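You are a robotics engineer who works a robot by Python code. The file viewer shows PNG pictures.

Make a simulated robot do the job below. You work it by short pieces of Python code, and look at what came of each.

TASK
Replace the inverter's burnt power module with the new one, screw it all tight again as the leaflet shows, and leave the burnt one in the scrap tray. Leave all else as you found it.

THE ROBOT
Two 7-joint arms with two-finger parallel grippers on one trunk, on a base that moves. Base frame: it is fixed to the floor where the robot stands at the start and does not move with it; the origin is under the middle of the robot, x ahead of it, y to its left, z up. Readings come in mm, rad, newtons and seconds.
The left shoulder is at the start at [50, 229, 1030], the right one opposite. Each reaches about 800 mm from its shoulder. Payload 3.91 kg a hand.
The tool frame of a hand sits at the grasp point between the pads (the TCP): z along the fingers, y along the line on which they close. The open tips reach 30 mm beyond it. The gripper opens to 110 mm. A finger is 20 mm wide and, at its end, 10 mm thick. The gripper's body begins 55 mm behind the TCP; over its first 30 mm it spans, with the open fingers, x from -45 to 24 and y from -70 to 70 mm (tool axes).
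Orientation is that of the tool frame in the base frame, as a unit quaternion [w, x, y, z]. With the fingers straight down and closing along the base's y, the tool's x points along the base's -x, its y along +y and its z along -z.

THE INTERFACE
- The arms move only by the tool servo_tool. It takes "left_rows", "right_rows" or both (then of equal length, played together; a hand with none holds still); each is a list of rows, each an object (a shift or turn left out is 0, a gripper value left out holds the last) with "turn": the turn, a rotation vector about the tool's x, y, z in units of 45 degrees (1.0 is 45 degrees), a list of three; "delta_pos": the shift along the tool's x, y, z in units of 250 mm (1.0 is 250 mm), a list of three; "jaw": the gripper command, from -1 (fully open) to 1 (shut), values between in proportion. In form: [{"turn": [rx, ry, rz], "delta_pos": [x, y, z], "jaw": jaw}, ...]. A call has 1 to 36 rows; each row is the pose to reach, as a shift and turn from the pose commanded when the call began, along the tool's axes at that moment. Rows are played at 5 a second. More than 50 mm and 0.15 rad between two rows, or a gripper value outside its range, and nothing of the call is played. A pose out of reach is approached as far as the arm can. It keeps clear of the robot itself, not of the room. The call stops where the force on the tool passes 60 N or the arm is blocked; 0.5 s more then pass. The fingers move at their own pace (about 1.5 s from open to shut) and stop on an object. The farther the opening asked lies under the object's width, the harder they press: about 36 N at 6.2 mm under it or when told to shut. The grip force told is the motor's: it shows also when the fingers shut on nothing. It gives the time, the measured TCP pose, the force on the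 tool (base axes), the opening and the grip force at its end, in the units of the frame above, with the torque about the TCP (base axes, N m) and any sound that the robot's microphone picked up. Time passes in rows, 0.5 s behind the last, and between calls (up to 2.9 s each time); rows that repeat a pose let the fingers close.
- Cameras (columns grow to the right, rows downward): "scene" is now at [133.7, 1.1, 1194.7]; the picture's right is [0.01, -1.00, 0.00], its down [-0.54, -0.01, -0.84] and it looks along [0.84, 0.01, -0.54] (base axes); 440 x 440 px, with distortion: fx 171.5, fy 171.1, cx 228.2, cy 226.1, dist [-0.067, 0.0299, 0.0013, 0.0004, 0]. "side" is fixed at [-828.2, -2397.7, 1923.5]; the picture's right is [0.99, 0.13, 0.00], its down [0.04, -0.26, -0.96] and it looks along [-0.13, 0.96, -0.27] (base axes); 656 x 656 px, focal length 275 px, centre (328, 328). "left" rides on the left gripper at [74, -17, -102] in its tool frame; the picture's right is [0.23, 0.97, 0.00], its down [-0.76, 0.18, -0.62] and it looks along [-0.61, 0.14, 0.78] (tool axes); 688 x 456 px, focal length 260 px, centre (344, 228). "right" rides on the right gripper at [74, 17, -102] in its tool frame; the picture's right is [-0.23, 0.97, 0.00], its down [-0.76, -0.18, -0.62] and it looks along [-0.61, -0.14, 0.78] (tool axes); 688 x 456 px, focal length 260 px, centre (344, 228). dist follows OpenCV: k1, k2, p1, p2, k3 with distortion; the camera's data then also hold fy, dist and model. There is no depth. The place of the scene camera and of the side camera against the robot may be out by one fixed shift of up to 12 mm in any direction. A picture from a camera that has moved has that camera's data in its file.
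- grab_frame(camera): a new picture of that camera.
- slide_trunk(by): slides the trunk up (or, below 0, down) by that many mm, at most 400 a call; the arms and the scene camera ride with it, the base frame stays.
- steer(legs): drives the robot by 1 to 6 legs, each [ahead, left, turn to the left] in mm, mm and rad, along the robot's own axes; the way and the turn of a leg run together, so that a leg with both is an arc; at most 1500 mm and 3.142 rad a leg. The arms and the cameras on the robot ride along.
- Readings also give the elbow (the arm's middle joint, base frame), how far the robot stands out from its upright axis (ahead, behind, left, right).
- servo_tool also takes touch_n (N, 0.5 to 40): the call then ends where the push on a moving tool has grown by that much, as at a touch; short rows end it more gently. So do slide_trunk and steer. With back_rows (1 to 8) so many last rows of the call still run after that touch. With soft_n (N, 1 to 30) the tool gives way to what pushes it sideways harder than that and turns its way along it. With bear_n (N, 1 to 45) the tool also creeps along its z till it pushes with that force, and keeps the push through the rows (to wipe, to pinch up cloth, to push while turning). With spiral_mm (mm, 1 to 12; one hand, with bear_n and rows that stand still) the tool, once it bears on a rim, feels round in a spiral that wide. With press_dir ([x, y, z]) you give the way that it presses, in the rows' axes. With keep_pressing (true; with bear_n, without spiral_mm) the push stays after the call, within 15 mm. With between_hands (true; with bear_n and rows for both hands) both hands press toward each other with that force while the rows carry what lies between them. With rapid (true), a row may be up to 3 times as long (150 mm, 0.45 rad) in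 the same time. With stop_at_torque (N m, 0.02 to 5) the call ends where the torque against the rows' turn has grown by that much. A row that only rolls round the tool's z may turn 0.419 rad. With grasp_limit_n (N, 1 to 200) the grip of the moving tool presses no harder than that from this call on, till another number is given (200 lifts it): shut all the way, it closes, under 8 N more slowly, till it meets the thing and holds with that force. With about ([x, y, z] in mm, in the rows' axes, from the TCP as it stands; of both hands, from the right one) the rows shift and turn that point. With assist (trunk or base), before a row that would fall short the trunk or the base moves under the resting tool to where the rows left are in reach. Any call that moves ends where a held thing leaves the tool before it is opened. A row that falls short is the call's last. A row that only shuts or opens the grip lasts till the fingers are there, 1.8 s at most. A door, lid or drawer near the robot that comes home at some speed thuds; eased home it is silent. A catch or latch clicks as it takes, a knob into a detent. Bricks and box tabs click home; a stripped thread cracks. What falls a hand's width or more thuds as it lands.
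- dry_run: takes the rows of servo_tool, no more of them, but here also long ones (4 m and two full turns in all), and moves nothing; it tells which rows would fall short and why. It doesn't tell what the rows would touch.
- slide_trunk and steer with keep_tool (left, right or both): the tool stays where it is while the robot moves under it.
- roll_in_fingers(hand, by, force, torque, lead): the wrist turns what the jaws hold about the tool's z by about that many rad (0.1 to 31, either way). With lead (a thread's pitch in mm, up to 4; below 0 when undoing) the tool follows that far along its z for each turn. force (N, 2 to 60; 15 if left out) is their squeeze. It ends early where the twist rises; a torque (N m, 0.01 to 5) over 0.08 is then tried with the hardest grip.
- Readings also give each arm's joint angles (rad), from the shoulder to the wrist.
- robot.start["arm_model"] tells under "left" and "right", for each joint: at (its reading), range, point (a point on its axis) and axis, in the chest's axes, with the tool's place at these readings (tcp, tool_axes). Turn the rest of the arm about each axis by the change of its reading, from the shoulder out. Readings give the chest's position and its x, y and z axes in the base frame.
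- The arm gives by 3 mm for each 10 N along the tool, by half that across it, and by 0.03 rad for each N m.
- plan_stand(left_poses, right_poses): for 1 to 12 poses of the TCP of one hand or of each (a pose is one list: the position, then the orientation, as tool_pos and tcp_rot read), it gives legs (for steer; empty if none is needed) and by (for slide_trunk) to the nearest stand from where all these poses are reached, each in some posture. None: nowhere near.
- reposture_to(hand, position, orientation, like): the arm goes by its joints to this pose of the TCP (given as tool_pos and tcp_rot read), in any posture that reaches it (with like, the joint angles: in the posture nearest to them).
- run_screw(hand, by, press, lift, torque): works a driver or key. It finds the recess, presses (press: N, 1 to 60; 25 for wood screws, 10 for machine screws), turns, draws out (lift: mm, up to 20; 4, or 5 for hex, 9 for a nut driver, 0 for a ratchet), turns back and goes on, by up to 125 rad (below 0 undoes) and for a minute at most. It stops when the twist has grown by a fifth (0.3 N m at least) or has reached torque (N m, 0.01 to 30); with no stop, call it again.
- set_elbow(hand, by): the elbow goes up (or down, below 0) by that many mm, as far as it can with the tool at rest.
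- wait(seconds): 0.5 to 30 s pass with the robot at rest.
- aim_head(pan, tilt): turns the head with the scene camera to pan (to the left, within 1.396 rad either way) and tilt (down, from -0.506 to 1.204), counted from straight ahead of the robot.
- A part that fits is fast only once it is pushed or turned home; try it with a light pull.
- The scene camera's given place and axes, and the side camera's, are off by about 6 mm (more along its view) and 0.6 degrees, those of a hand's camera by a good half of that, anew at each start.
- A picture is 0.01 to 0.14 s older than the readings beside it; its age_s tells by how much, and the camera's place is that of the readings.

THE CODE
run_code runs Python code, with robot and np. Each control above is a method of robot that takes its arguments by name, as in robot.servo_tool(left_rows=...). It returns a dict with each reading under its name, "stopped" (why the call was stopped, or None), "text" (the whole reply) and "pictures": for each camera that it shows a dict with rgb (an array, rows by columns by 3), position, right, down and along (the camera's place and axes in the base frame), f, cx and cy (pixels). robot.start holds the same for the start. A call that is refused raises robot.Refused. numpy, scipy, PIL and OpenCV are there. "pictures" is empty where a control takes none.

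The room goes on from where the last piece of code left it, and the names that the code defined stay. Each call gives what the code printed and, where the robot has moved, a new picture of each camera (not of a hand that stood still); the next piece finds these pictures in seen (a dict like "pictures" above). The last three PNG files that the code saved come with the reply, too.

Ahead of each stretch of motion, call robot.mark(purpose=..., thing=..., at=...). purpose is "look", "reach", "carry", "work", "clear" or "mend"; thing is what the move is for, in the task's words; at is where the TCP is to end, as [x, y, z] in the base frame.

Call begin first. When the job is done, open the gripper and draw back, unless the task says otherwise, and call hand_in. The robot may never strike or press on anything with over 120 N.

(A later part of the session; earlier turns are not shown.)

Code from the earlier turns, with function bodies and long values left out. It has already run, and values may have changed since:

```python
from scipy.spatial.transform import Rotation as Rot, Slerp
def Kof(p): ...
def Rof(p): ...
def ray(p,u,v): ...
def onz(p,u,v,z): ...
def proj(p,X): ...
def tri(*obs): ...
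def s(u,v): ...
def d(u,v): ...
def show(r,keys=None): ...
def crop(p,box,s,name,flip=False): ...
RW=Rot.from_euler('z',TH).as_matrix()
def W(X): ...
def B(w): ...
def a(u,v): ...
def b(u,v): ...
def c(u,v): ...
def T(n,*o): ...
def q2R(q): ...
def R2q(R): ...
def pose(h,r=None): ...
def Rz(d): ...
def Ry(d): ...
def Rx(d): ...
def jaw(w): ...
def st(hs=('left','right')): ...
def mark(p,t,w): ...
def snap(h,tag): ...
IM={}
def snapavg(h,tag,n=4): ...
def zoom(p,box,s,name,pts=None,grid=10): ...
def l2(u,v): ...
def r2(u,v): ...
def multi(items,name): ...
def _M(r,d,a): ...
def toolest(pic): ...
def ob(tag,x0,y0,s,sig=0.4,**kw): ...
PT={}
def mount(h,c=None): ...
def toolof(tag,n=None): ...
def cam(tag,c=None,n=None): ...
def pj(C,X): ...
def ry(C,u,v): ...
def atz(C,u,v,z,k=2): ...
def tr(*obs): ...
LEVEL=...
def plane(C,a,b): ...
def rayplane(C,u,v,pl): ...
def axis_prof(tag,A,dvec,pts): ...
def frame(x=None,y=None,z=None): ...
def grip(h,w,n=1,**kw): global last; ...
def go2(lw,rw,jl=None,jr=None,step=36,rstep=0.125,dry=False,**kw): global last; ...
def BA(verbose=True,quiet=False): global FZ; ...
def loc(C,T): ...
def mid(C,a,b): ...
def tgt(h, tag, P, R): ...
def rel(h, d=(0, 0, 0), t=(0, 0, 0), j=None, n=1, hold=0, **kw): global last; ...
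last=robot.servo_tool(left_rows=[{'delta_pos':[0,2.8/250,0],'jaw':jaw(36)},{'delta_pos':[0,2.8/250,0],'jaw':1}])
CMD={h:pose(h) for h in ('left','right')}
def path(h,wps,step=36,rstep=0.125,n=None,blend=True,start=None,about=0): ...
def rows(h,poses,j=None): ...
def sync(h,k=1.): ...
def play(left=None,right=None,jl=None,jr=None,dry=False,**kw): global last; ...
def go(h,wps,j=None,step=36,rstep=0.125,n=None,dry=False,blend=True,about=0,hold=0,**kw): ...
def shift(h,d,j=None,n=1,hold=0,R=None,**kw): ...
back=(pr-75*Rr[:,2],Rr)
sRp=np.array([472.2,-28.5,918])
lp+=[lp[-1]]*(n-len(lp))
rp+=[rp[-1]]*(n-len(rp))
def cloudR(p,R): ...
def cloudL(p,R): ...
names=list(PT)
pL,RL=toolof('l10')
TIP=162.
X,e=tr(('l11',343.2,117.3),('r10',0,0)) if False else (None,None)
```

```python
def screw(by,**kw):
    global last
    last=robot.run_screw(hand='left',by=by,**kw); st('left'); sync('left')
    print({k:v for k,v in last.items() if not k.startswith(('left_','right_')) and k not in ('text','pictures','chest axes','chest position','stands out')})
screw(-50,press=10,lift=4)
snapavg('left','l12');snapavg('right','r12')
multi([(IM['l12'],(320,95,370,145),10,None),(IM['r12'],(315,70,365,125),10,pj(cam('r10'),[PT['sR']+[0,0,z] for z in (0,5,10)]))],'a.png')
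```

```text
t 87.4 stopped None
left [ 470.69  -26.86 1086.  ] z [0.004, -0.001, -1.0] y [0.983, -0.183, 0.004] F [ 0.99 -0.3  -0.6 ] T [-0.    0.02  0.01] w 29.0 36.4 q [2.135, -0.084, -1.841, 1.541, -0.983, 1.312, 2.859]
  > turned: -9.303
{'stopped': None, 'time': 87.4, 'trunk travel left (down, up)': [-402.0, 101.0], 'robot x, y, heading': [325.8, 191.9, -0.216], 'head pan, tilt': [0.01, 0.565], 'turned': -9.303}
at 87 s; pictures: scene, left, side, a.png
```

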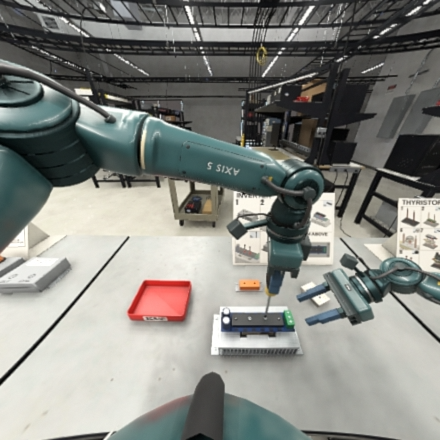

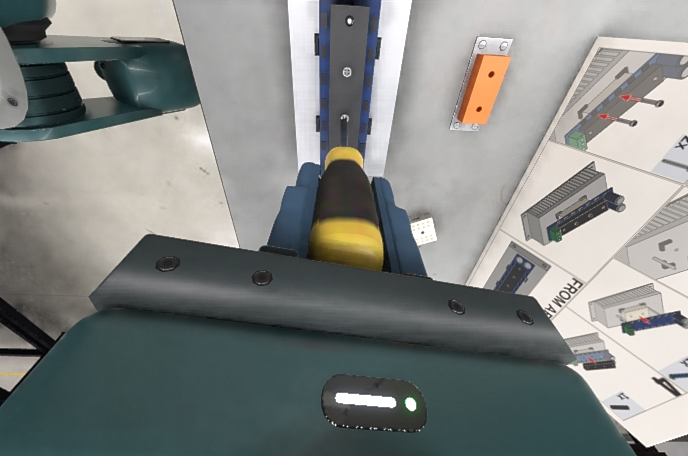

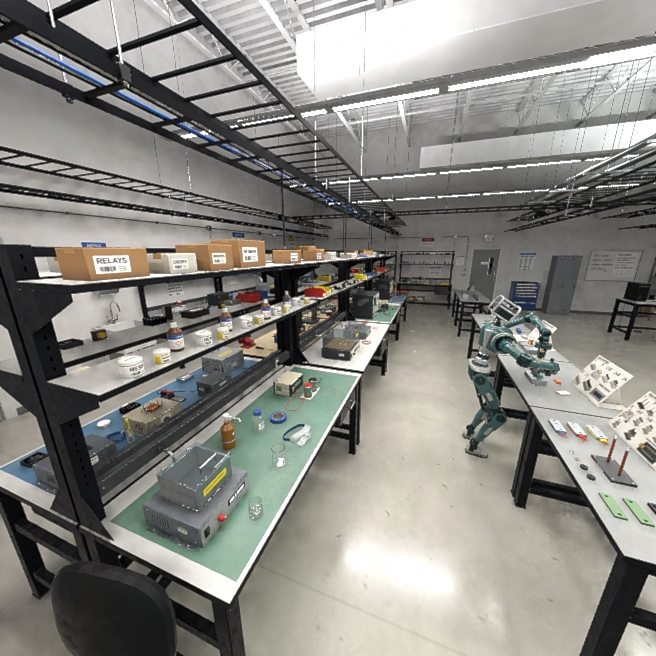

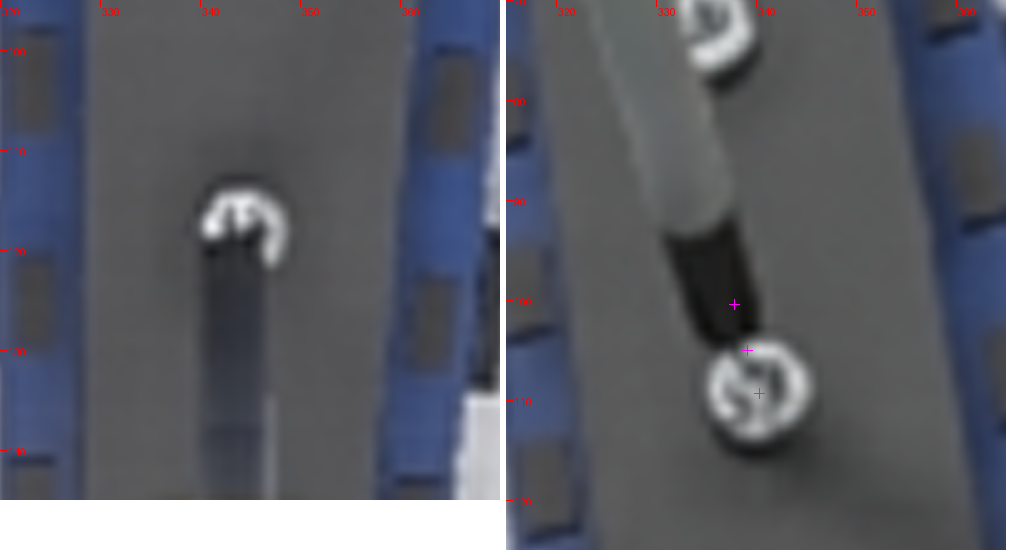

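```python
import time
print(last['text'])
shift('left',[0.6,-1.6,0],n=1)
t0=time.time()
screw(-45,press=10,lift=4); print(time.time()-t0)
def sv(tag,S,name='a.png'):
    snapavg('left','l'+tag);snapavg('right','r'+tag); c=pj(cam('r10'),S); x,y=int(c[0]),int(c[1])
    multi([(IM['l'+tag],(320,95,370,145),10,None),(IM['r'+tag],(x-25,y-38,x+25,y+17),10,pj(cam('r10'),[S+[0,0,z] for z in (0,5,10)]))],name)
sv('13',PT['sR'])
```

```text
time: 87.4
left_tool_pos: [656.8, 12.7, 1086.0]
left_tcp_rot: [0.002, 0.832, 0.554, 0.001]
left_wrist_force: [0.9, -0.5, -0.6]
left_torque: [0.0, 0.02, 0.01]
left_grip_width: 29.0
left_grip_force: 36.4
left_joint angles: [2.135, -0.084, -1.841, 1.541, -0.983, 1.312, 2.859]
left_elbow: [669.3, 306.1, 1339.5]
right_tool_pos: [634.7, -98.9, 970.0]
right_tcp_rot: [-0.29, 0.688, 0.559, 0.361]
right_wrist_force: [0.2, 0.3, -0.6]
right_torque: [-0.01, 0.01, 0.02]
right_grip_width: 51.6
right_grip_force: 0.0
right_joint angles: [1.225, 1.403, -1.536, 2.011, -0.766, 0.916, -1.422]
right_elbow: [331.3, -347.9, 1157.9]
trunk travel left (down, up): [-402.0, 101.0]
robot x, y, heading: [325.8, 191.9, -0.216]
stands out: [419.0, 295.0, 295.0, 593.0]
chest position: [327.3, 193.0, 1180.1]
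chest axes: [[0.977, -0.2132, 0.0], [0.2132, 0.977, 0.0], [0.0, 0.0, 1.0]]
head pan, tilt: [0.01, 0.565]
turned: -9.303
t 88.0 stopped None
left [ 470.92  -27.94 1085.7 ] z [0.003, 0.0, -1.0] y [0.982, -0.188, 0.003] F [ 0.3  -0.45 -0.2 ] T [ 0.01  0.   -0.02] w 29.0 36.0 q [2.035, -0.07, -1.747, 1.532, -1.094, 1.4, 2.901]
  > left joints allow a turn about the tool's z of: [5.934, -0.524]
  err left [-0.37  0.52 -0.3 ] [ 1.41  1.43 -5.54]
t 136.6 stopped None
left [ 470.84  -27.55 1085.2 ] z [0.0, 0.007, -1.0] y [0.804, -0.595, -0.004] F [ 0.9   0.09 -0.5 ] T [0. 0. 0.] w 29.0 36.2 q [1.922, -0.061, -1.63, 1.522, -1.216, 1.518, 2.498]
  > turned: -2.635
{'stopped': None, 'time': 136.6, 'trunk travel left (down, up)': [-401.0, 102.0], 'robot x, y, heading': [325.8, 191.9, -0.216], 'head pan, tilt': [0.01, 0.565], 'turned': -2.635}
42.075207471847534
at 137 s; pictures: scene, left, side, a.png
```

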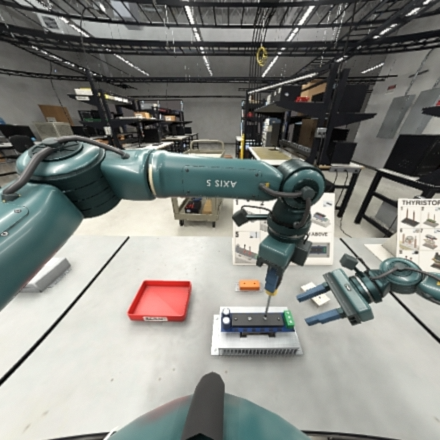

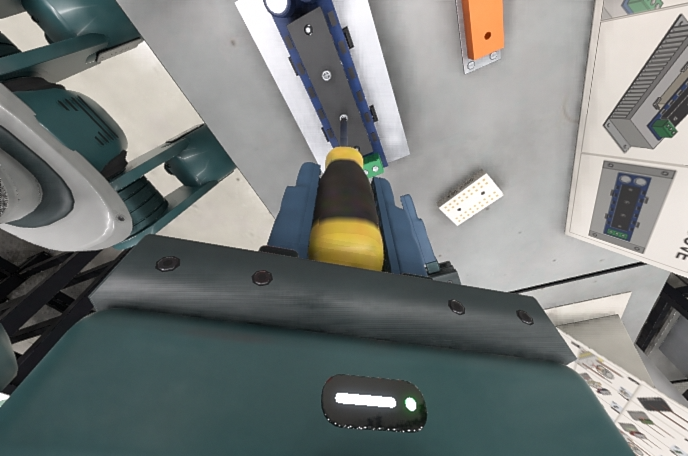

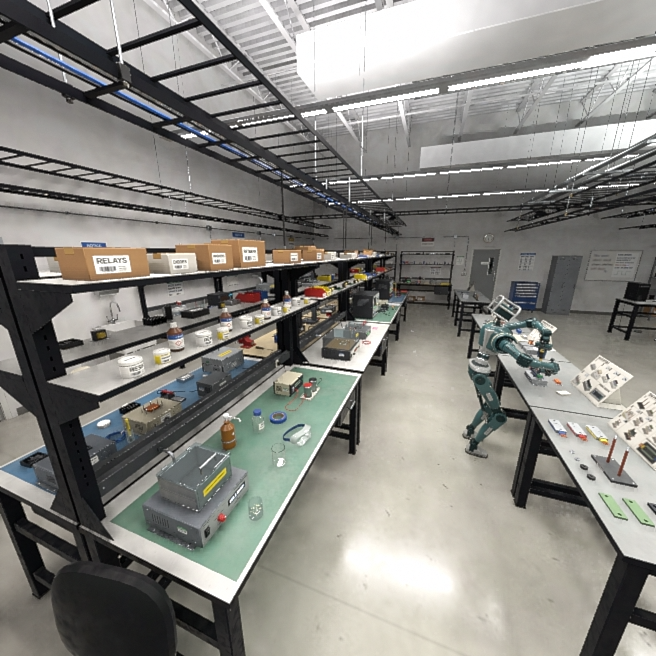

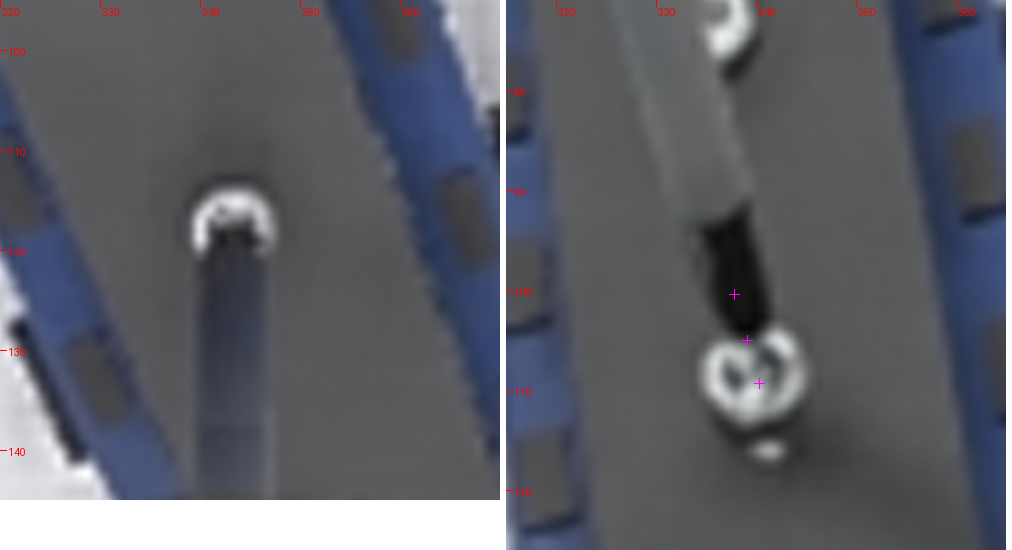

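```python
print(last['text'][-200:])
zoom(IM['l13'],(240,0,500,200),5,'a.png',grid=20,pts=pj(cam('l13'),[PT[n] for n in names]))
zoom(IM['r13'],(300,30,380,160),8,'b.png',grid=10,pts=pj(cam('r10'),[PT[n] for n in names]))
zoom(IM['r11'],(300,30,380,160),8,'c.png',grid=10,pts=pj(cam('r10'),[PT[n] for n in names]))
```

```text
out: [421.0, 295.0, 295.0, 593.0]
chest position: [327.7, 192.9, 1181.9]
chest axes: [[0.977, -0.2132, 0.0], [0.2132, 0.977, -0.0001], [0.0, 0.0001, 1.0]]
head pan, tilt: [0.01, 0.565]
turned: -2.635
at 137 s; pictures: a.png, b.png, c.png
```

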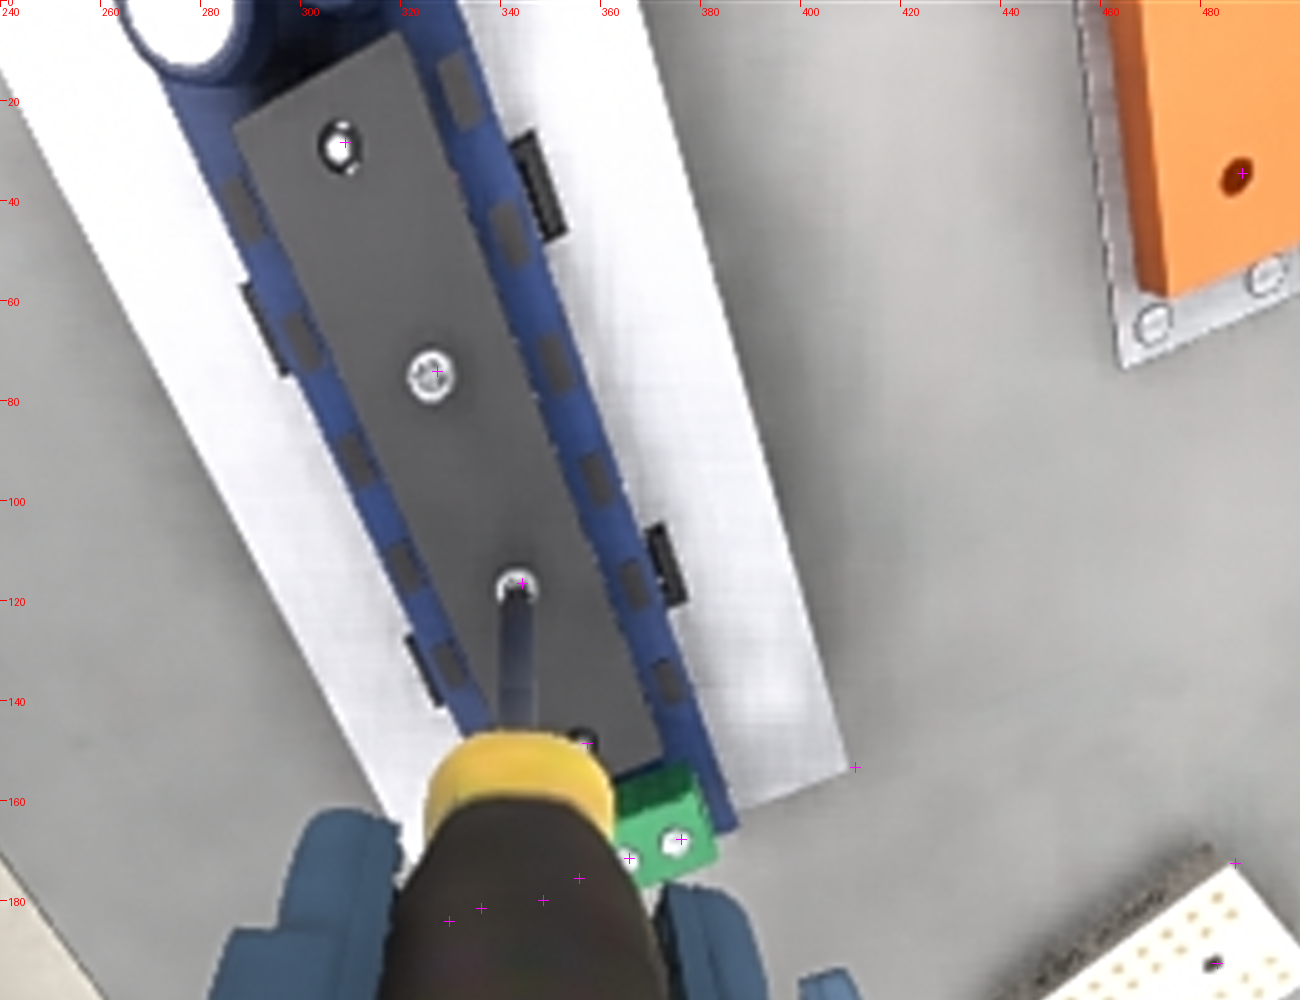

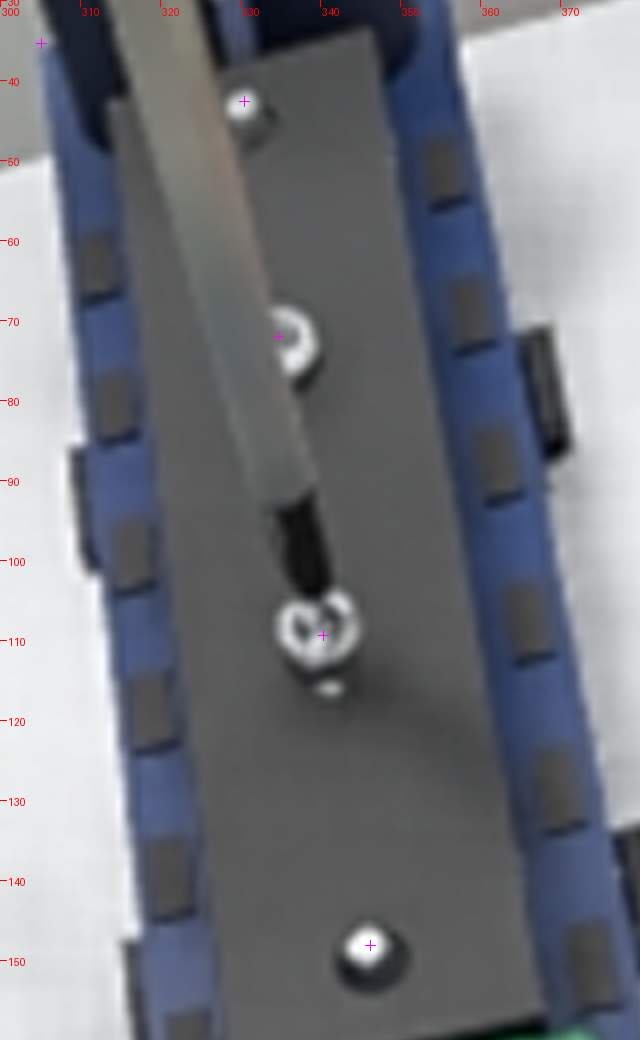

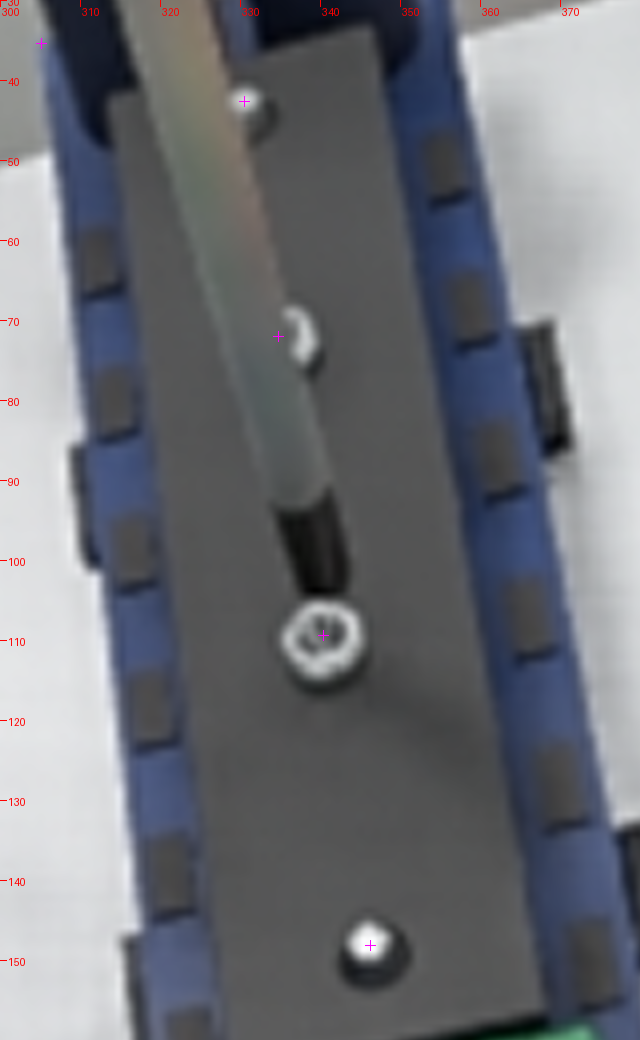

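```python
def rollrows(a,dz=0.,dxy=(0,0),pre=0,lead=0,post=0,rate=0.40,dz_end=None):
    # turn by a about the tool's z; dz (mm along z) is done first in `pre` rows
    n=int(np.ceil(abs(a)/rate))+1; v=np.ones(n); v[0]=v[-1]=.5; f=np.cumsum(v)/v.sum(); rw=[]
    for i in range(pre): rw.append({'delta_pos':[0,0,dz*(i+1)/pre/250]})
    for x in f: rw.append({'delta_pos':[dxy[0]*x/250,dxy[1]*x/250,(dz+lead*x*a/2/np.pi)/250],'turn':[0,0,float(a*x/(np.pi/4))]})
    if dz_end is not None: rw[-1]['delta_pos'][2]=dz_end/250
    return rw+[rw[-1]]*post
def raw(rw,h='left',quiet=False,**kw):
    global last
    last=robot.servo_tool(**{h+'_rows':rw},**kw); sync(h)
    p,R=pose(h)
    if quiet: print('t',last['time'],last['stopped'],'tip',p+TIP*R[:,2],'F',np.array(last[h+'_wrist_force'])@RW,'Tz',last[h+'_torque'][2],'q',last[h+'_joint angles'][0],last[h+'_joint angles'][6],[l for l in last['text'].split('\n') if not l.startswith(('time','left_','right_','trunk','robot x','stands','chest','head','left joints','right joints'))])
    else: st(h)
dl=CMD['left'][1].T@np.array([-.4,-.9,0])
raw(rollrows(1.5*np.pi,dxy=dl[:2]),quiet=True)
sv('14',PT['sR'])
```

```text
t 139.7 None tip [470.45 -28.14 924.9 ] F [-0.55  0.19  0.4 ] Tz 0.02 q 1.682 -2.155 []
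at 140 s; pictures: scene, left, side, a.png
```

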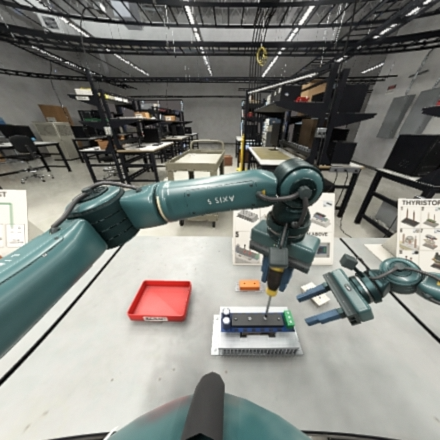

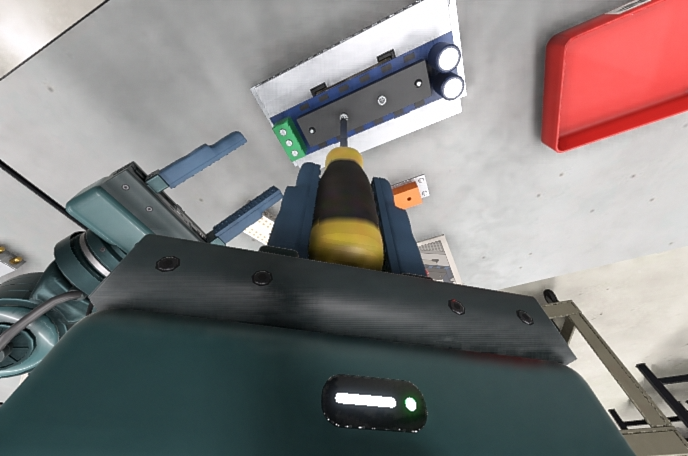

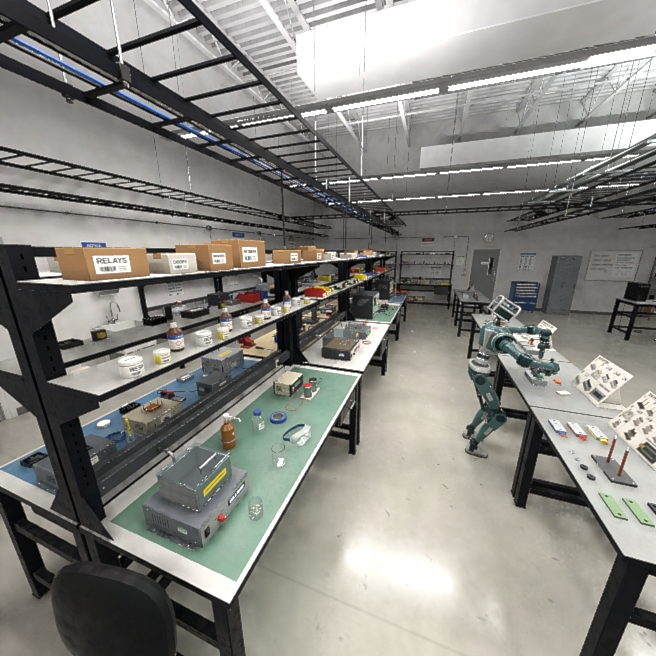

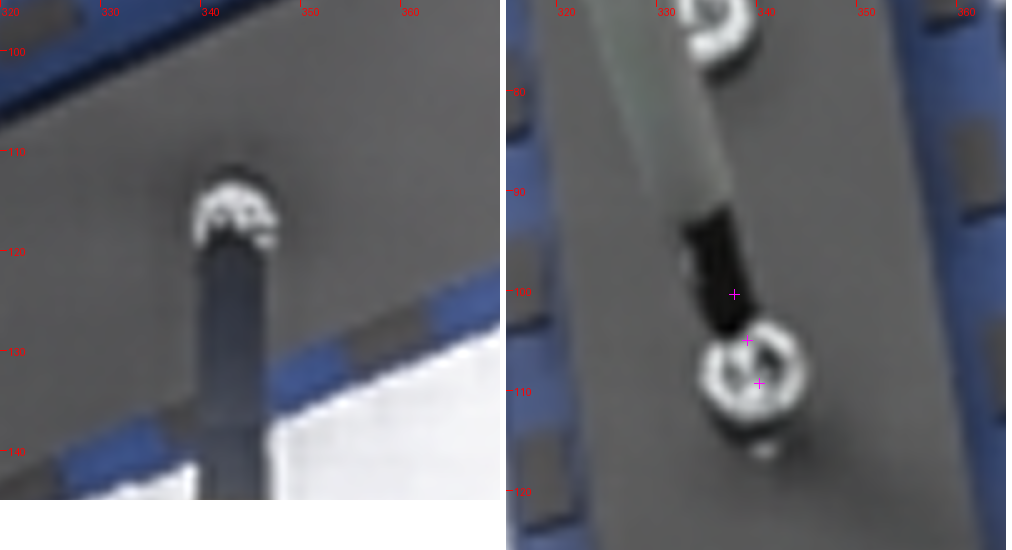

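```python
dl=CMD['left'][1].T@np.array([.7,-.5,0])
r0={'delta_pos':[dl[0]/250,dl[1]/250,0]}
rw=[r0]*3+[dict(r,delta_pos=r0['delta_pos']) for r in rollrows(-1.5*np.pi-0.15)]
raw(rw,quiet=True,bear_n=10)
sv('15',PT['sR'])
```

```text
t 143.6 None tip [471.47 -28.15 918.81] F [-0.1   1.41  9.  ] Tz -0.01 q 1.897 2.658 []
at 144 s; pictures: scene, left, side, a.png
```

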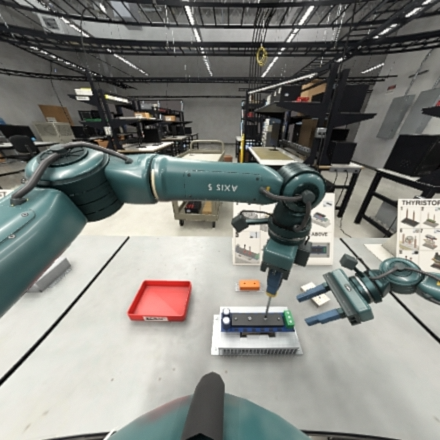

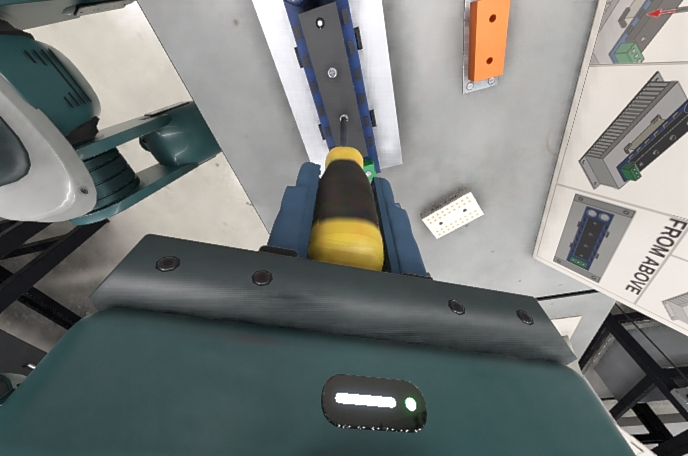

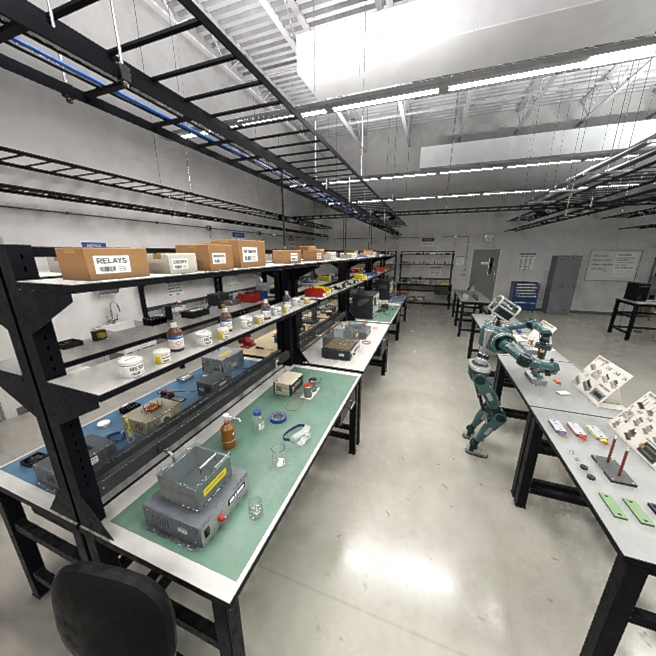

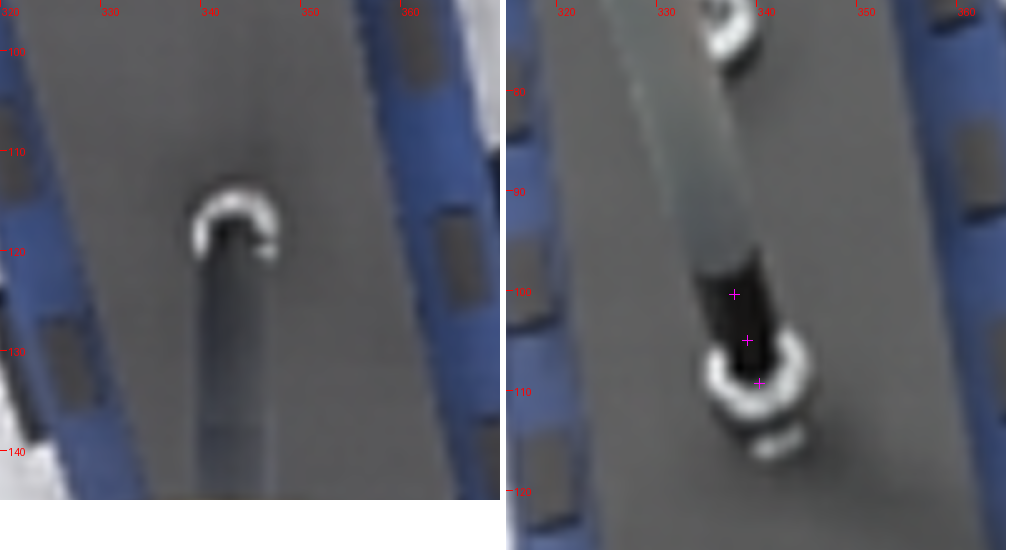

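```python
STR=[]
def side(S,tag=None):
    pic=snapavg('right','tmp' if tag is None else tag,n=3); c=pj(cam(SIDEC),S); x,y=int(c[0]),int(c[1])
    STR.append((pic,(x-13,y-25,x+13,y+14),9,pj(cam(SIDEC),[S+[0,0,z] for z in (0,5,10)])))
SIDEC='r10'
def stroke(sgn,S,a=1.5*np.pi,press=10,lift=6.5,extra=0.,**kw):
    raw(rollrows(-sgn*a,dz=-lift,pre=2),quiet=True)
    raw([{'delta_pos':[0,0,0]}]*2+rollrows(sgn*(a+extra)),quiet=True,bear_n=press,**kw); side(S)
side(PT['sR'])
for i in range(3): stroke(-1,PT['sR'])
multi(STR,'a.png')
```

```text
t 146.9 None tip [471.45 -28.53 920.7 ] F [-0.01  0.51 -0.7 ] Tz 0.02 q 1.676 -2.009 []
t 150.6 None tip [472.41 -28.35 919.71] F [-0.34  1.56  8.5 ] Tz 0.01 q 1.89 2.665 []
t 154.1 None tip [470.42 -29.79 920.5 ] F [-0.64  1.09 -0.5 ] Tz -0.03 q 1.684 -2.009 []
t 157.7 None tip [471.9  -28.47 919.2 ] F [-0.2   0.47  8.8 ] Tz 0.02 q 1.899 2.651 []
t 161.1 None tip [471.5  -28.22 922.4 ] F [ 0.02 -0.1  -0.4 ] Tz 0.0 q 1.677 -2.012 []
t 164.7 None tip [471.9  -29.29 919.51] F [ 0.55 -0.19  7.4 ] Tz -1.7 q 1.881 2.583 []
at 165 s; pictures: scene, left, side, a.png
```

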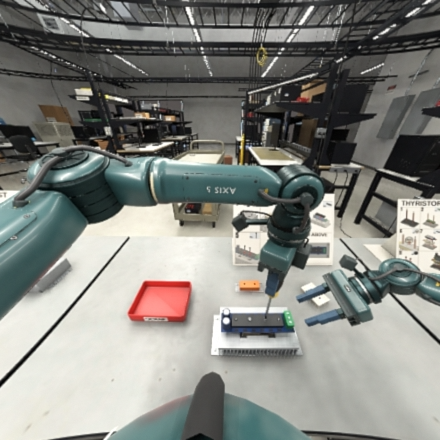

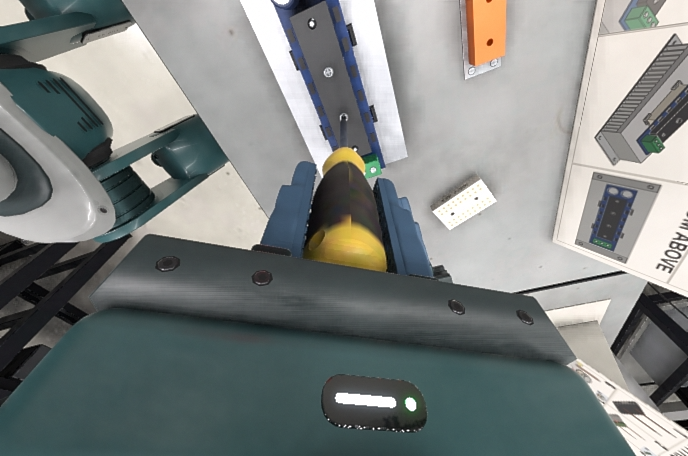

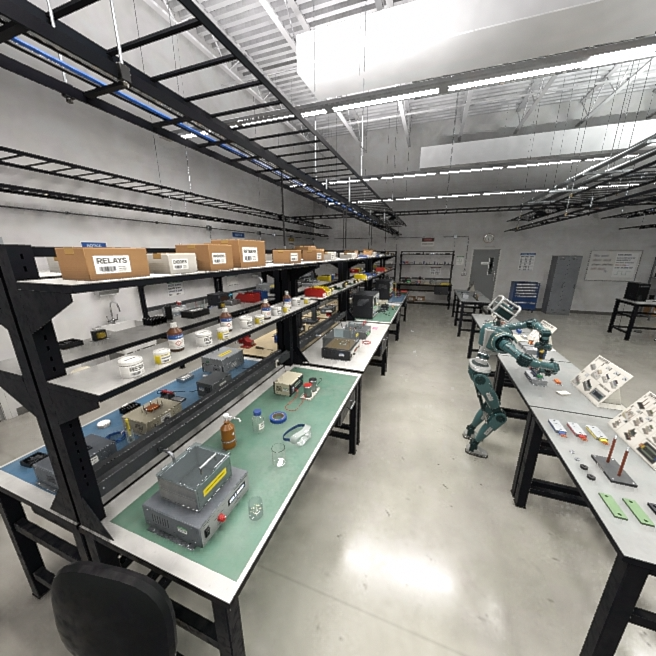

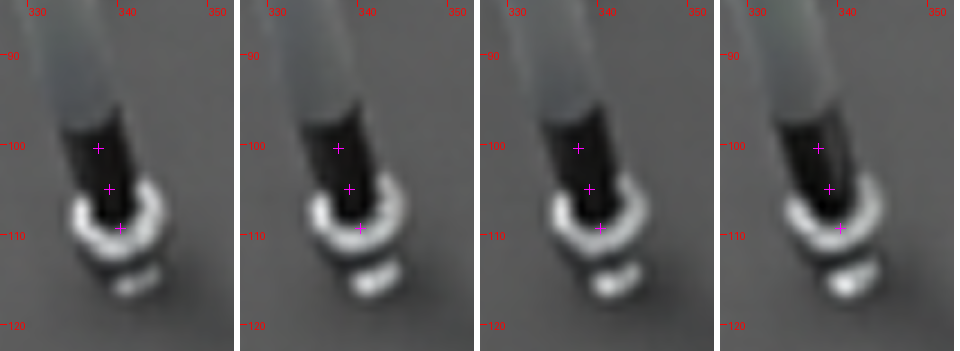

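```python
print(last['text'])
snapavg('left','l16');snapavg('right','r16',n=6)
zoom(IM['l16'],(270,0,430,280),4,'a.png',grid=20)
multi([(IM['r11'],(305,35,375,165),8,None),(IM['r16'],(305,35,375,165),8,None)],'b.png')
```

```text
time: 164.7
left_tool_pos: [656.2, 10.6, 1081.5]
left_tcp_rot: [0.003, 0.924, 0.382, 0.003]
left_wrist_force: [0.5, -0.3, 7.4]
left_torque: [0.05, -0.06, -1.7]
left_grip_width: 33.3
left_grip_force: 35.7
left_joint angles: [1.881, -0.058, -1.607, 1.539, -1.265, 1.529, 2.583]
left_elbow: [702.3, 305.2, 1275.0]
right_tool_pos: [634.2, -98.5, 969.9]
right_tcp_rot: [-0.289, 0.689, 0.559, 0.361]
right_wrist_force: [0.1, 0.2, -0.2]
right_torque: [0.0, 0.02, 0.02]
right_grip_width: 51.6
right_grip_force: 0.1
right_joint angles: [1.218, 1.4, -1.539, 2.007, -0.766, 0.911, -1.431]
right_elbow: [327.4, -350.6, 1158.1]
left joints allow a turn about the tool's z of: [5.585, -0.349]
trunk travel left (down, up): [-401.0, 102.0]
robot x, y, heading: [325.8, 191.9, -0.216]
stands out: [419.0, 295.0, 295.0, 593.0]
chest position: [326.7, 193.5, 1184.2]
chest axes: [[0.977, -0.2132, 0.0005], [0.2132, 0.977, -0.0002], [-0.0004, 0.0003, 1.0]]
head pan, tilt: [0.01, 0.565]
at 165 s; pictures: a.png, b.png
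```

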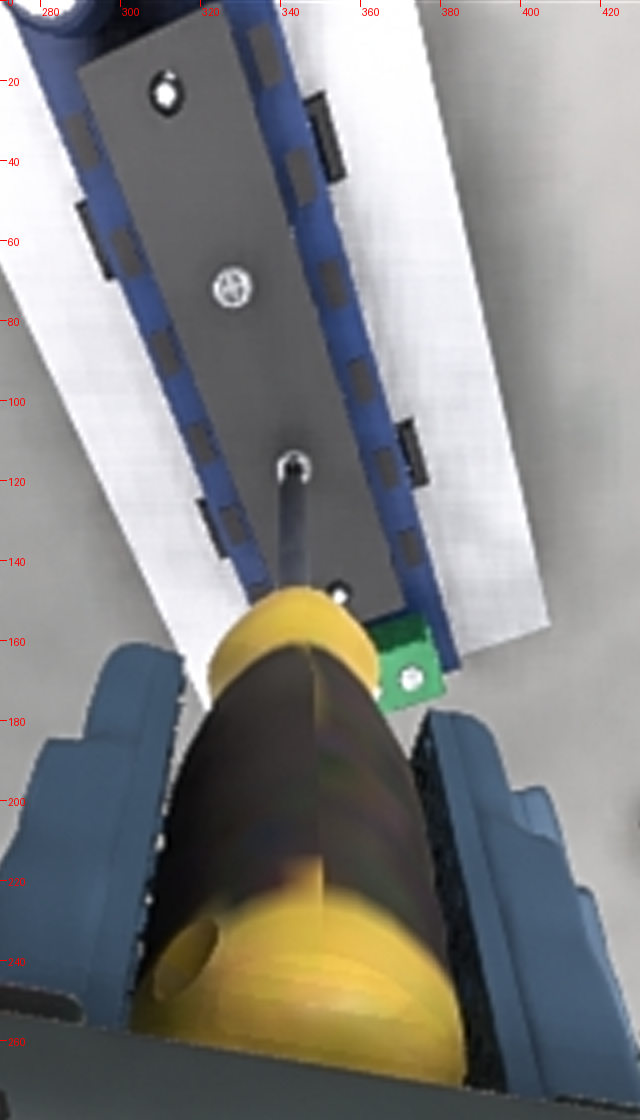

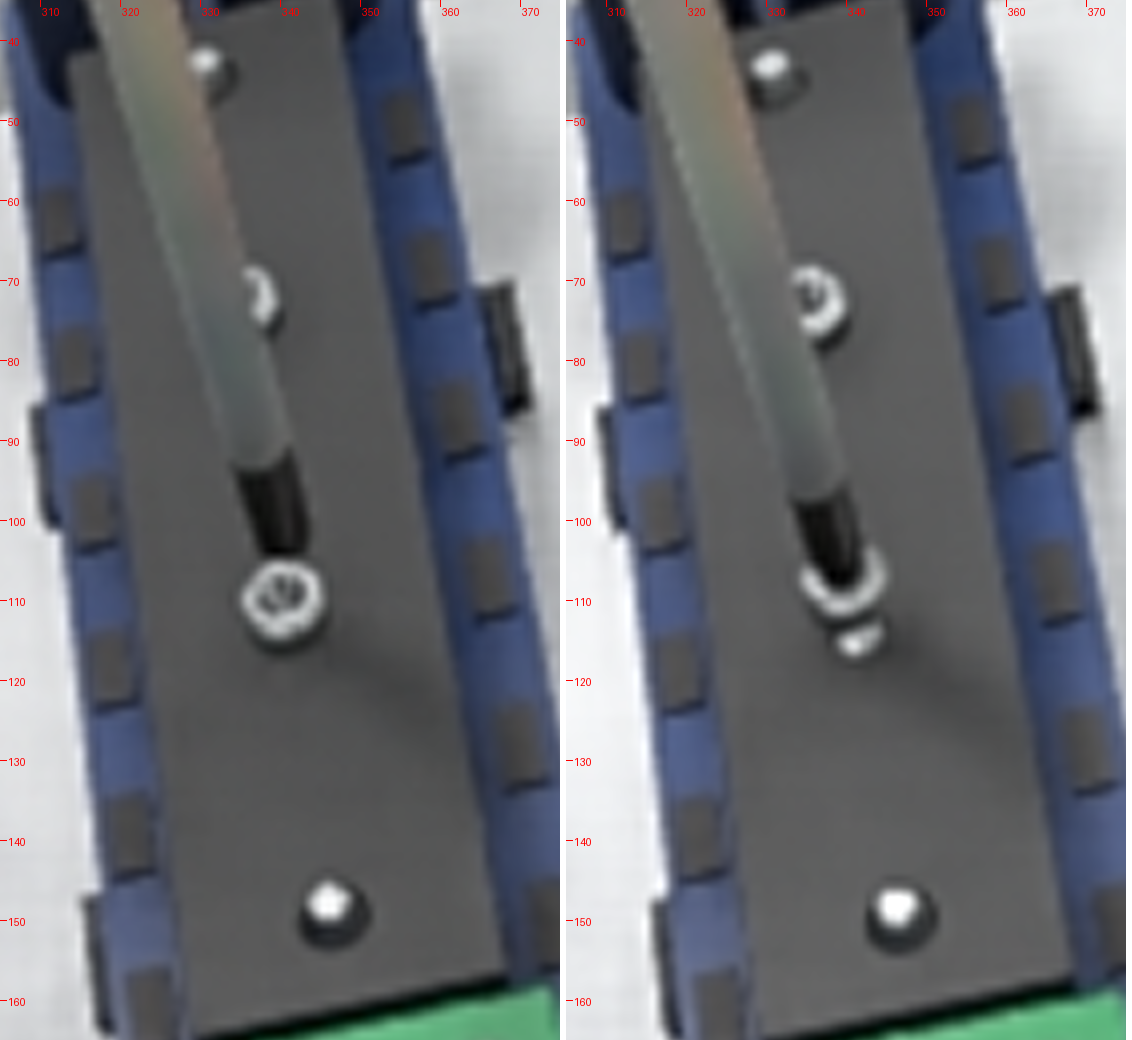

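```python
mark('mend','right screw',pose('left')[0]+[0,0,6])
raw([{'turn':[0,0,a_/(np.pi/4)]} for a_ in (0.1,0.25,0.4)]); STR=[]; side(PT['sR'])
snapavg('left','l17')
zoom(IM['l17'],(270,90,430,280),4,'a.png',grid=20)
multi(STR,'b.png')
```

```text
t 165.6 stopped None
left [ 471.87  -29.98 1081.6 ] z [-0.005, 0.002, -1.0] y [0.64, -0.768, -0.005] F [-0.28  0.35  8.6 ] T [-0.03  0.06  0.  ] w 32.9 35.4 q [1.857, -0.059, -1.585, 1.525, -1.279, 1.555, 2.279]
  > left joints allow a turn about the tool's z of: [5.236, -1.222]
at 166 s; pictures: scene, left, side, a.png, b.png
```

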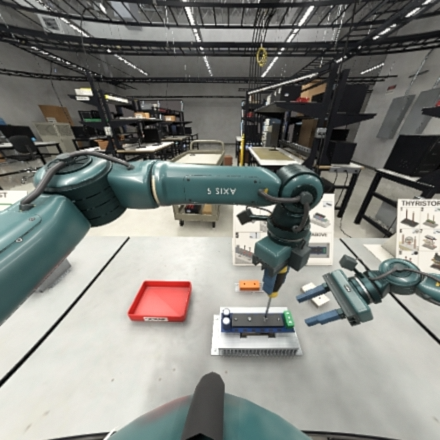

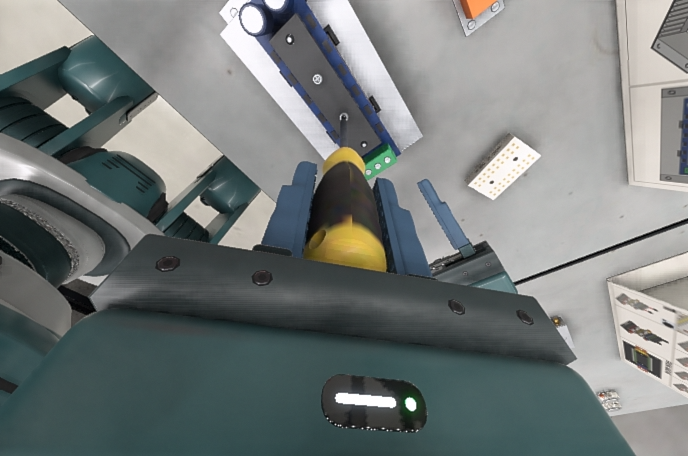

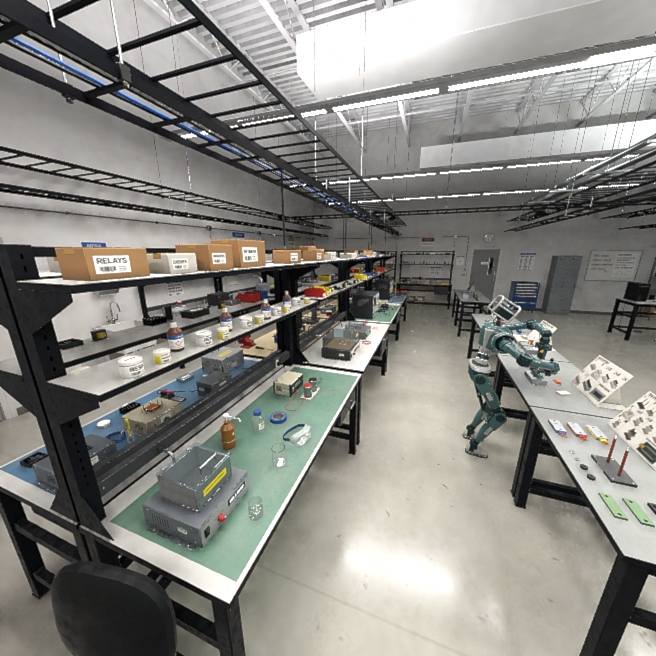

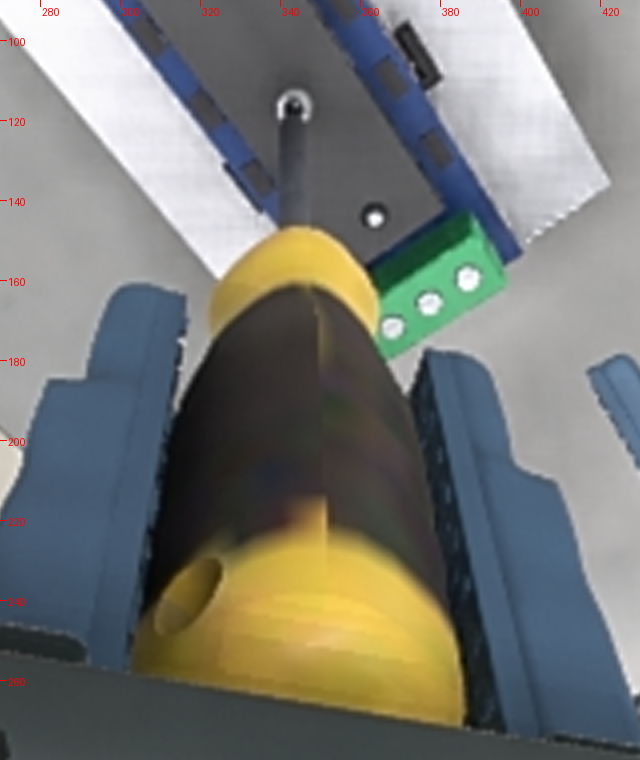

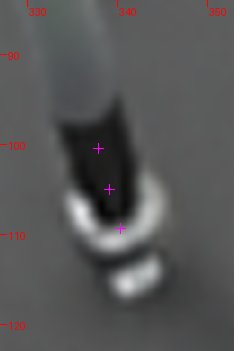

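```python
def hop(d_world,a,up=10,dz=0):
    # lift, carry the tip by d_world while rolling by a, and sink to dz over the start
    R=CMD['left'][1]; d=R.T@np.array([d_world[0],d_world[1],0])
    n=int(np.ceil(abs(a)/0.14))+1
    return d
R=CMD['left'][1]; d=R.T@np.array([0.3,40.2,0])
mark('reach','left screw',PT['sL']+[0,0,TIP+4])
rw=[{'delta_pos':[0,0,-6/250]},{'delta_pos':[0,0,-13/250]}]
rr=rollrows(4.75,dz=-13,dxy=d[:2]); rr[-2]['delta_pos'][2]=-9/250; rr[-1]['delta_pos'][2]=-6.5/250
try: print(robot.dry_run(left_rows=rw+rr)['text']); raw(rw+rr)
except robot.Refused as e: print('refused',e)
sv('18',PT['sL'])
```

```text
every row is in reach
refused row 4 steps farther than a row can; nothing moved
at 166 s; pictures: scene, side, a.png
```

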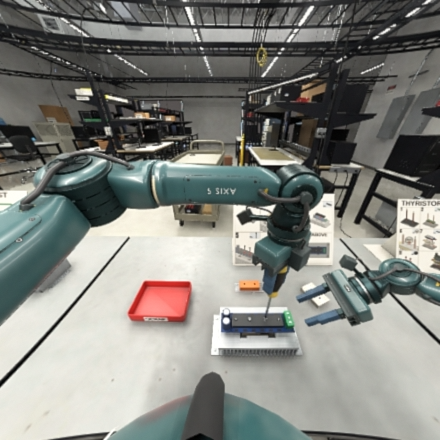

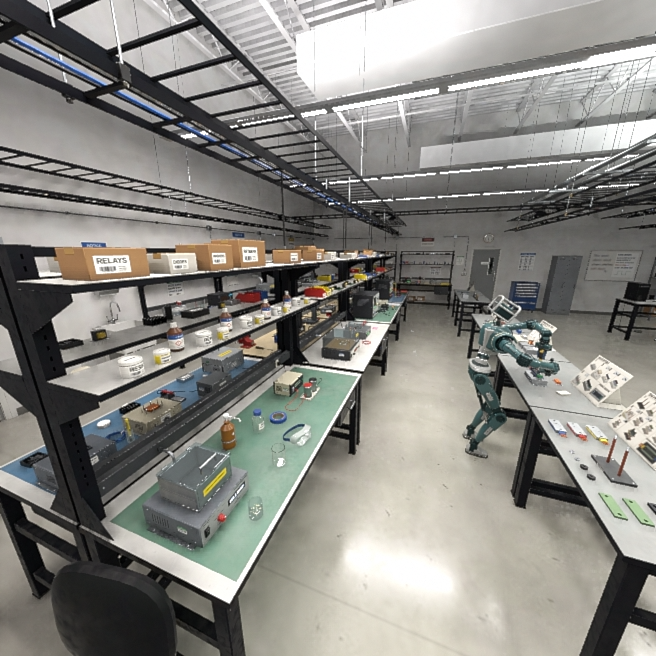

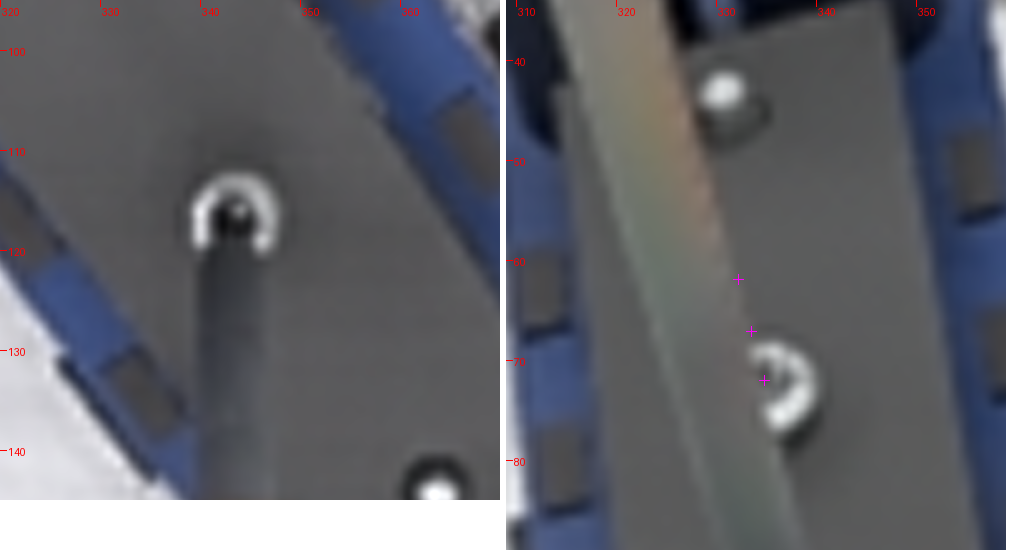

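```python
TIPV=atz(mount('left'),343.6,116.3,160); print(TIPV); TIPV[2]=162
def raw(rw,h='left',quiet=False,**kw):
    global last
    last=robot.servo_tool(**{h+'_rows':rw},**kw); sync(h)
    p,R=pose(h)
    if quiet: print('t',last['time'],last['stopped'],'tip',p+R@TIPV,'F',np.array(last[h+'_wrist_force'])@RW,'Tz',last[h+'_torque'][2],'w',last[h+'_grip_width'],'q7',last[h+'_joint angles'][6],[l for l in last['text'].split('\n') if not l.startswith(('time','left_','right_','trunk','robot x','stands','chest','head','left joints','right joints'))])
    else: st(h)
def hoprows(dw,a,up,end):
    d=CMD['left'][1].T@np.array([dw[0],dw[1],0]); s_=np.sign(a)
    f=lambda x,y,z,t:{'delta_pos':[float(x)/250,float(y)/250,float(z)/250],'turn':[0,0,float(t)/(np.pi/4)]}
    rw=[f(0,0,-up*.5,0),f(0,0,-up,0)]+[f(d[0]*k,d[1]*k,-up,s_*t) for k,t in ((.25,.1),(.7,.23),(1,.36))]
    rest=a-s_*.36; n=int(np.ceil(abs(rest)/.4))
    rw+=[f(d[0],d[1],-up,s_*.36+rest*min(1,(i+1)/(n-.4))) for i in range(n)] if abs(rest)/(n-.4)<.415 else [f(d[0],d[1],-up,s_*.36+rest*(i+1)/n) for i in range(n)]
    return rw+[f(d[0],d[1],-end,a)]
raw(hoprows((0.3,40.2),4.75,13,6.5),quiet=True,about=[float(x) for x in TIPV])
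sv('18',PT['sL'])
```

```text
[  1.42   0.17 160.  ]
t 169.7 None tip [474.42  11.82 922.8 ] F [ 0.09 -0.9  -1.6 ] Tz -0.02 w 32.9 q7 -2.45 []
at 170 s; pictures: scene, left, side, a.png
```

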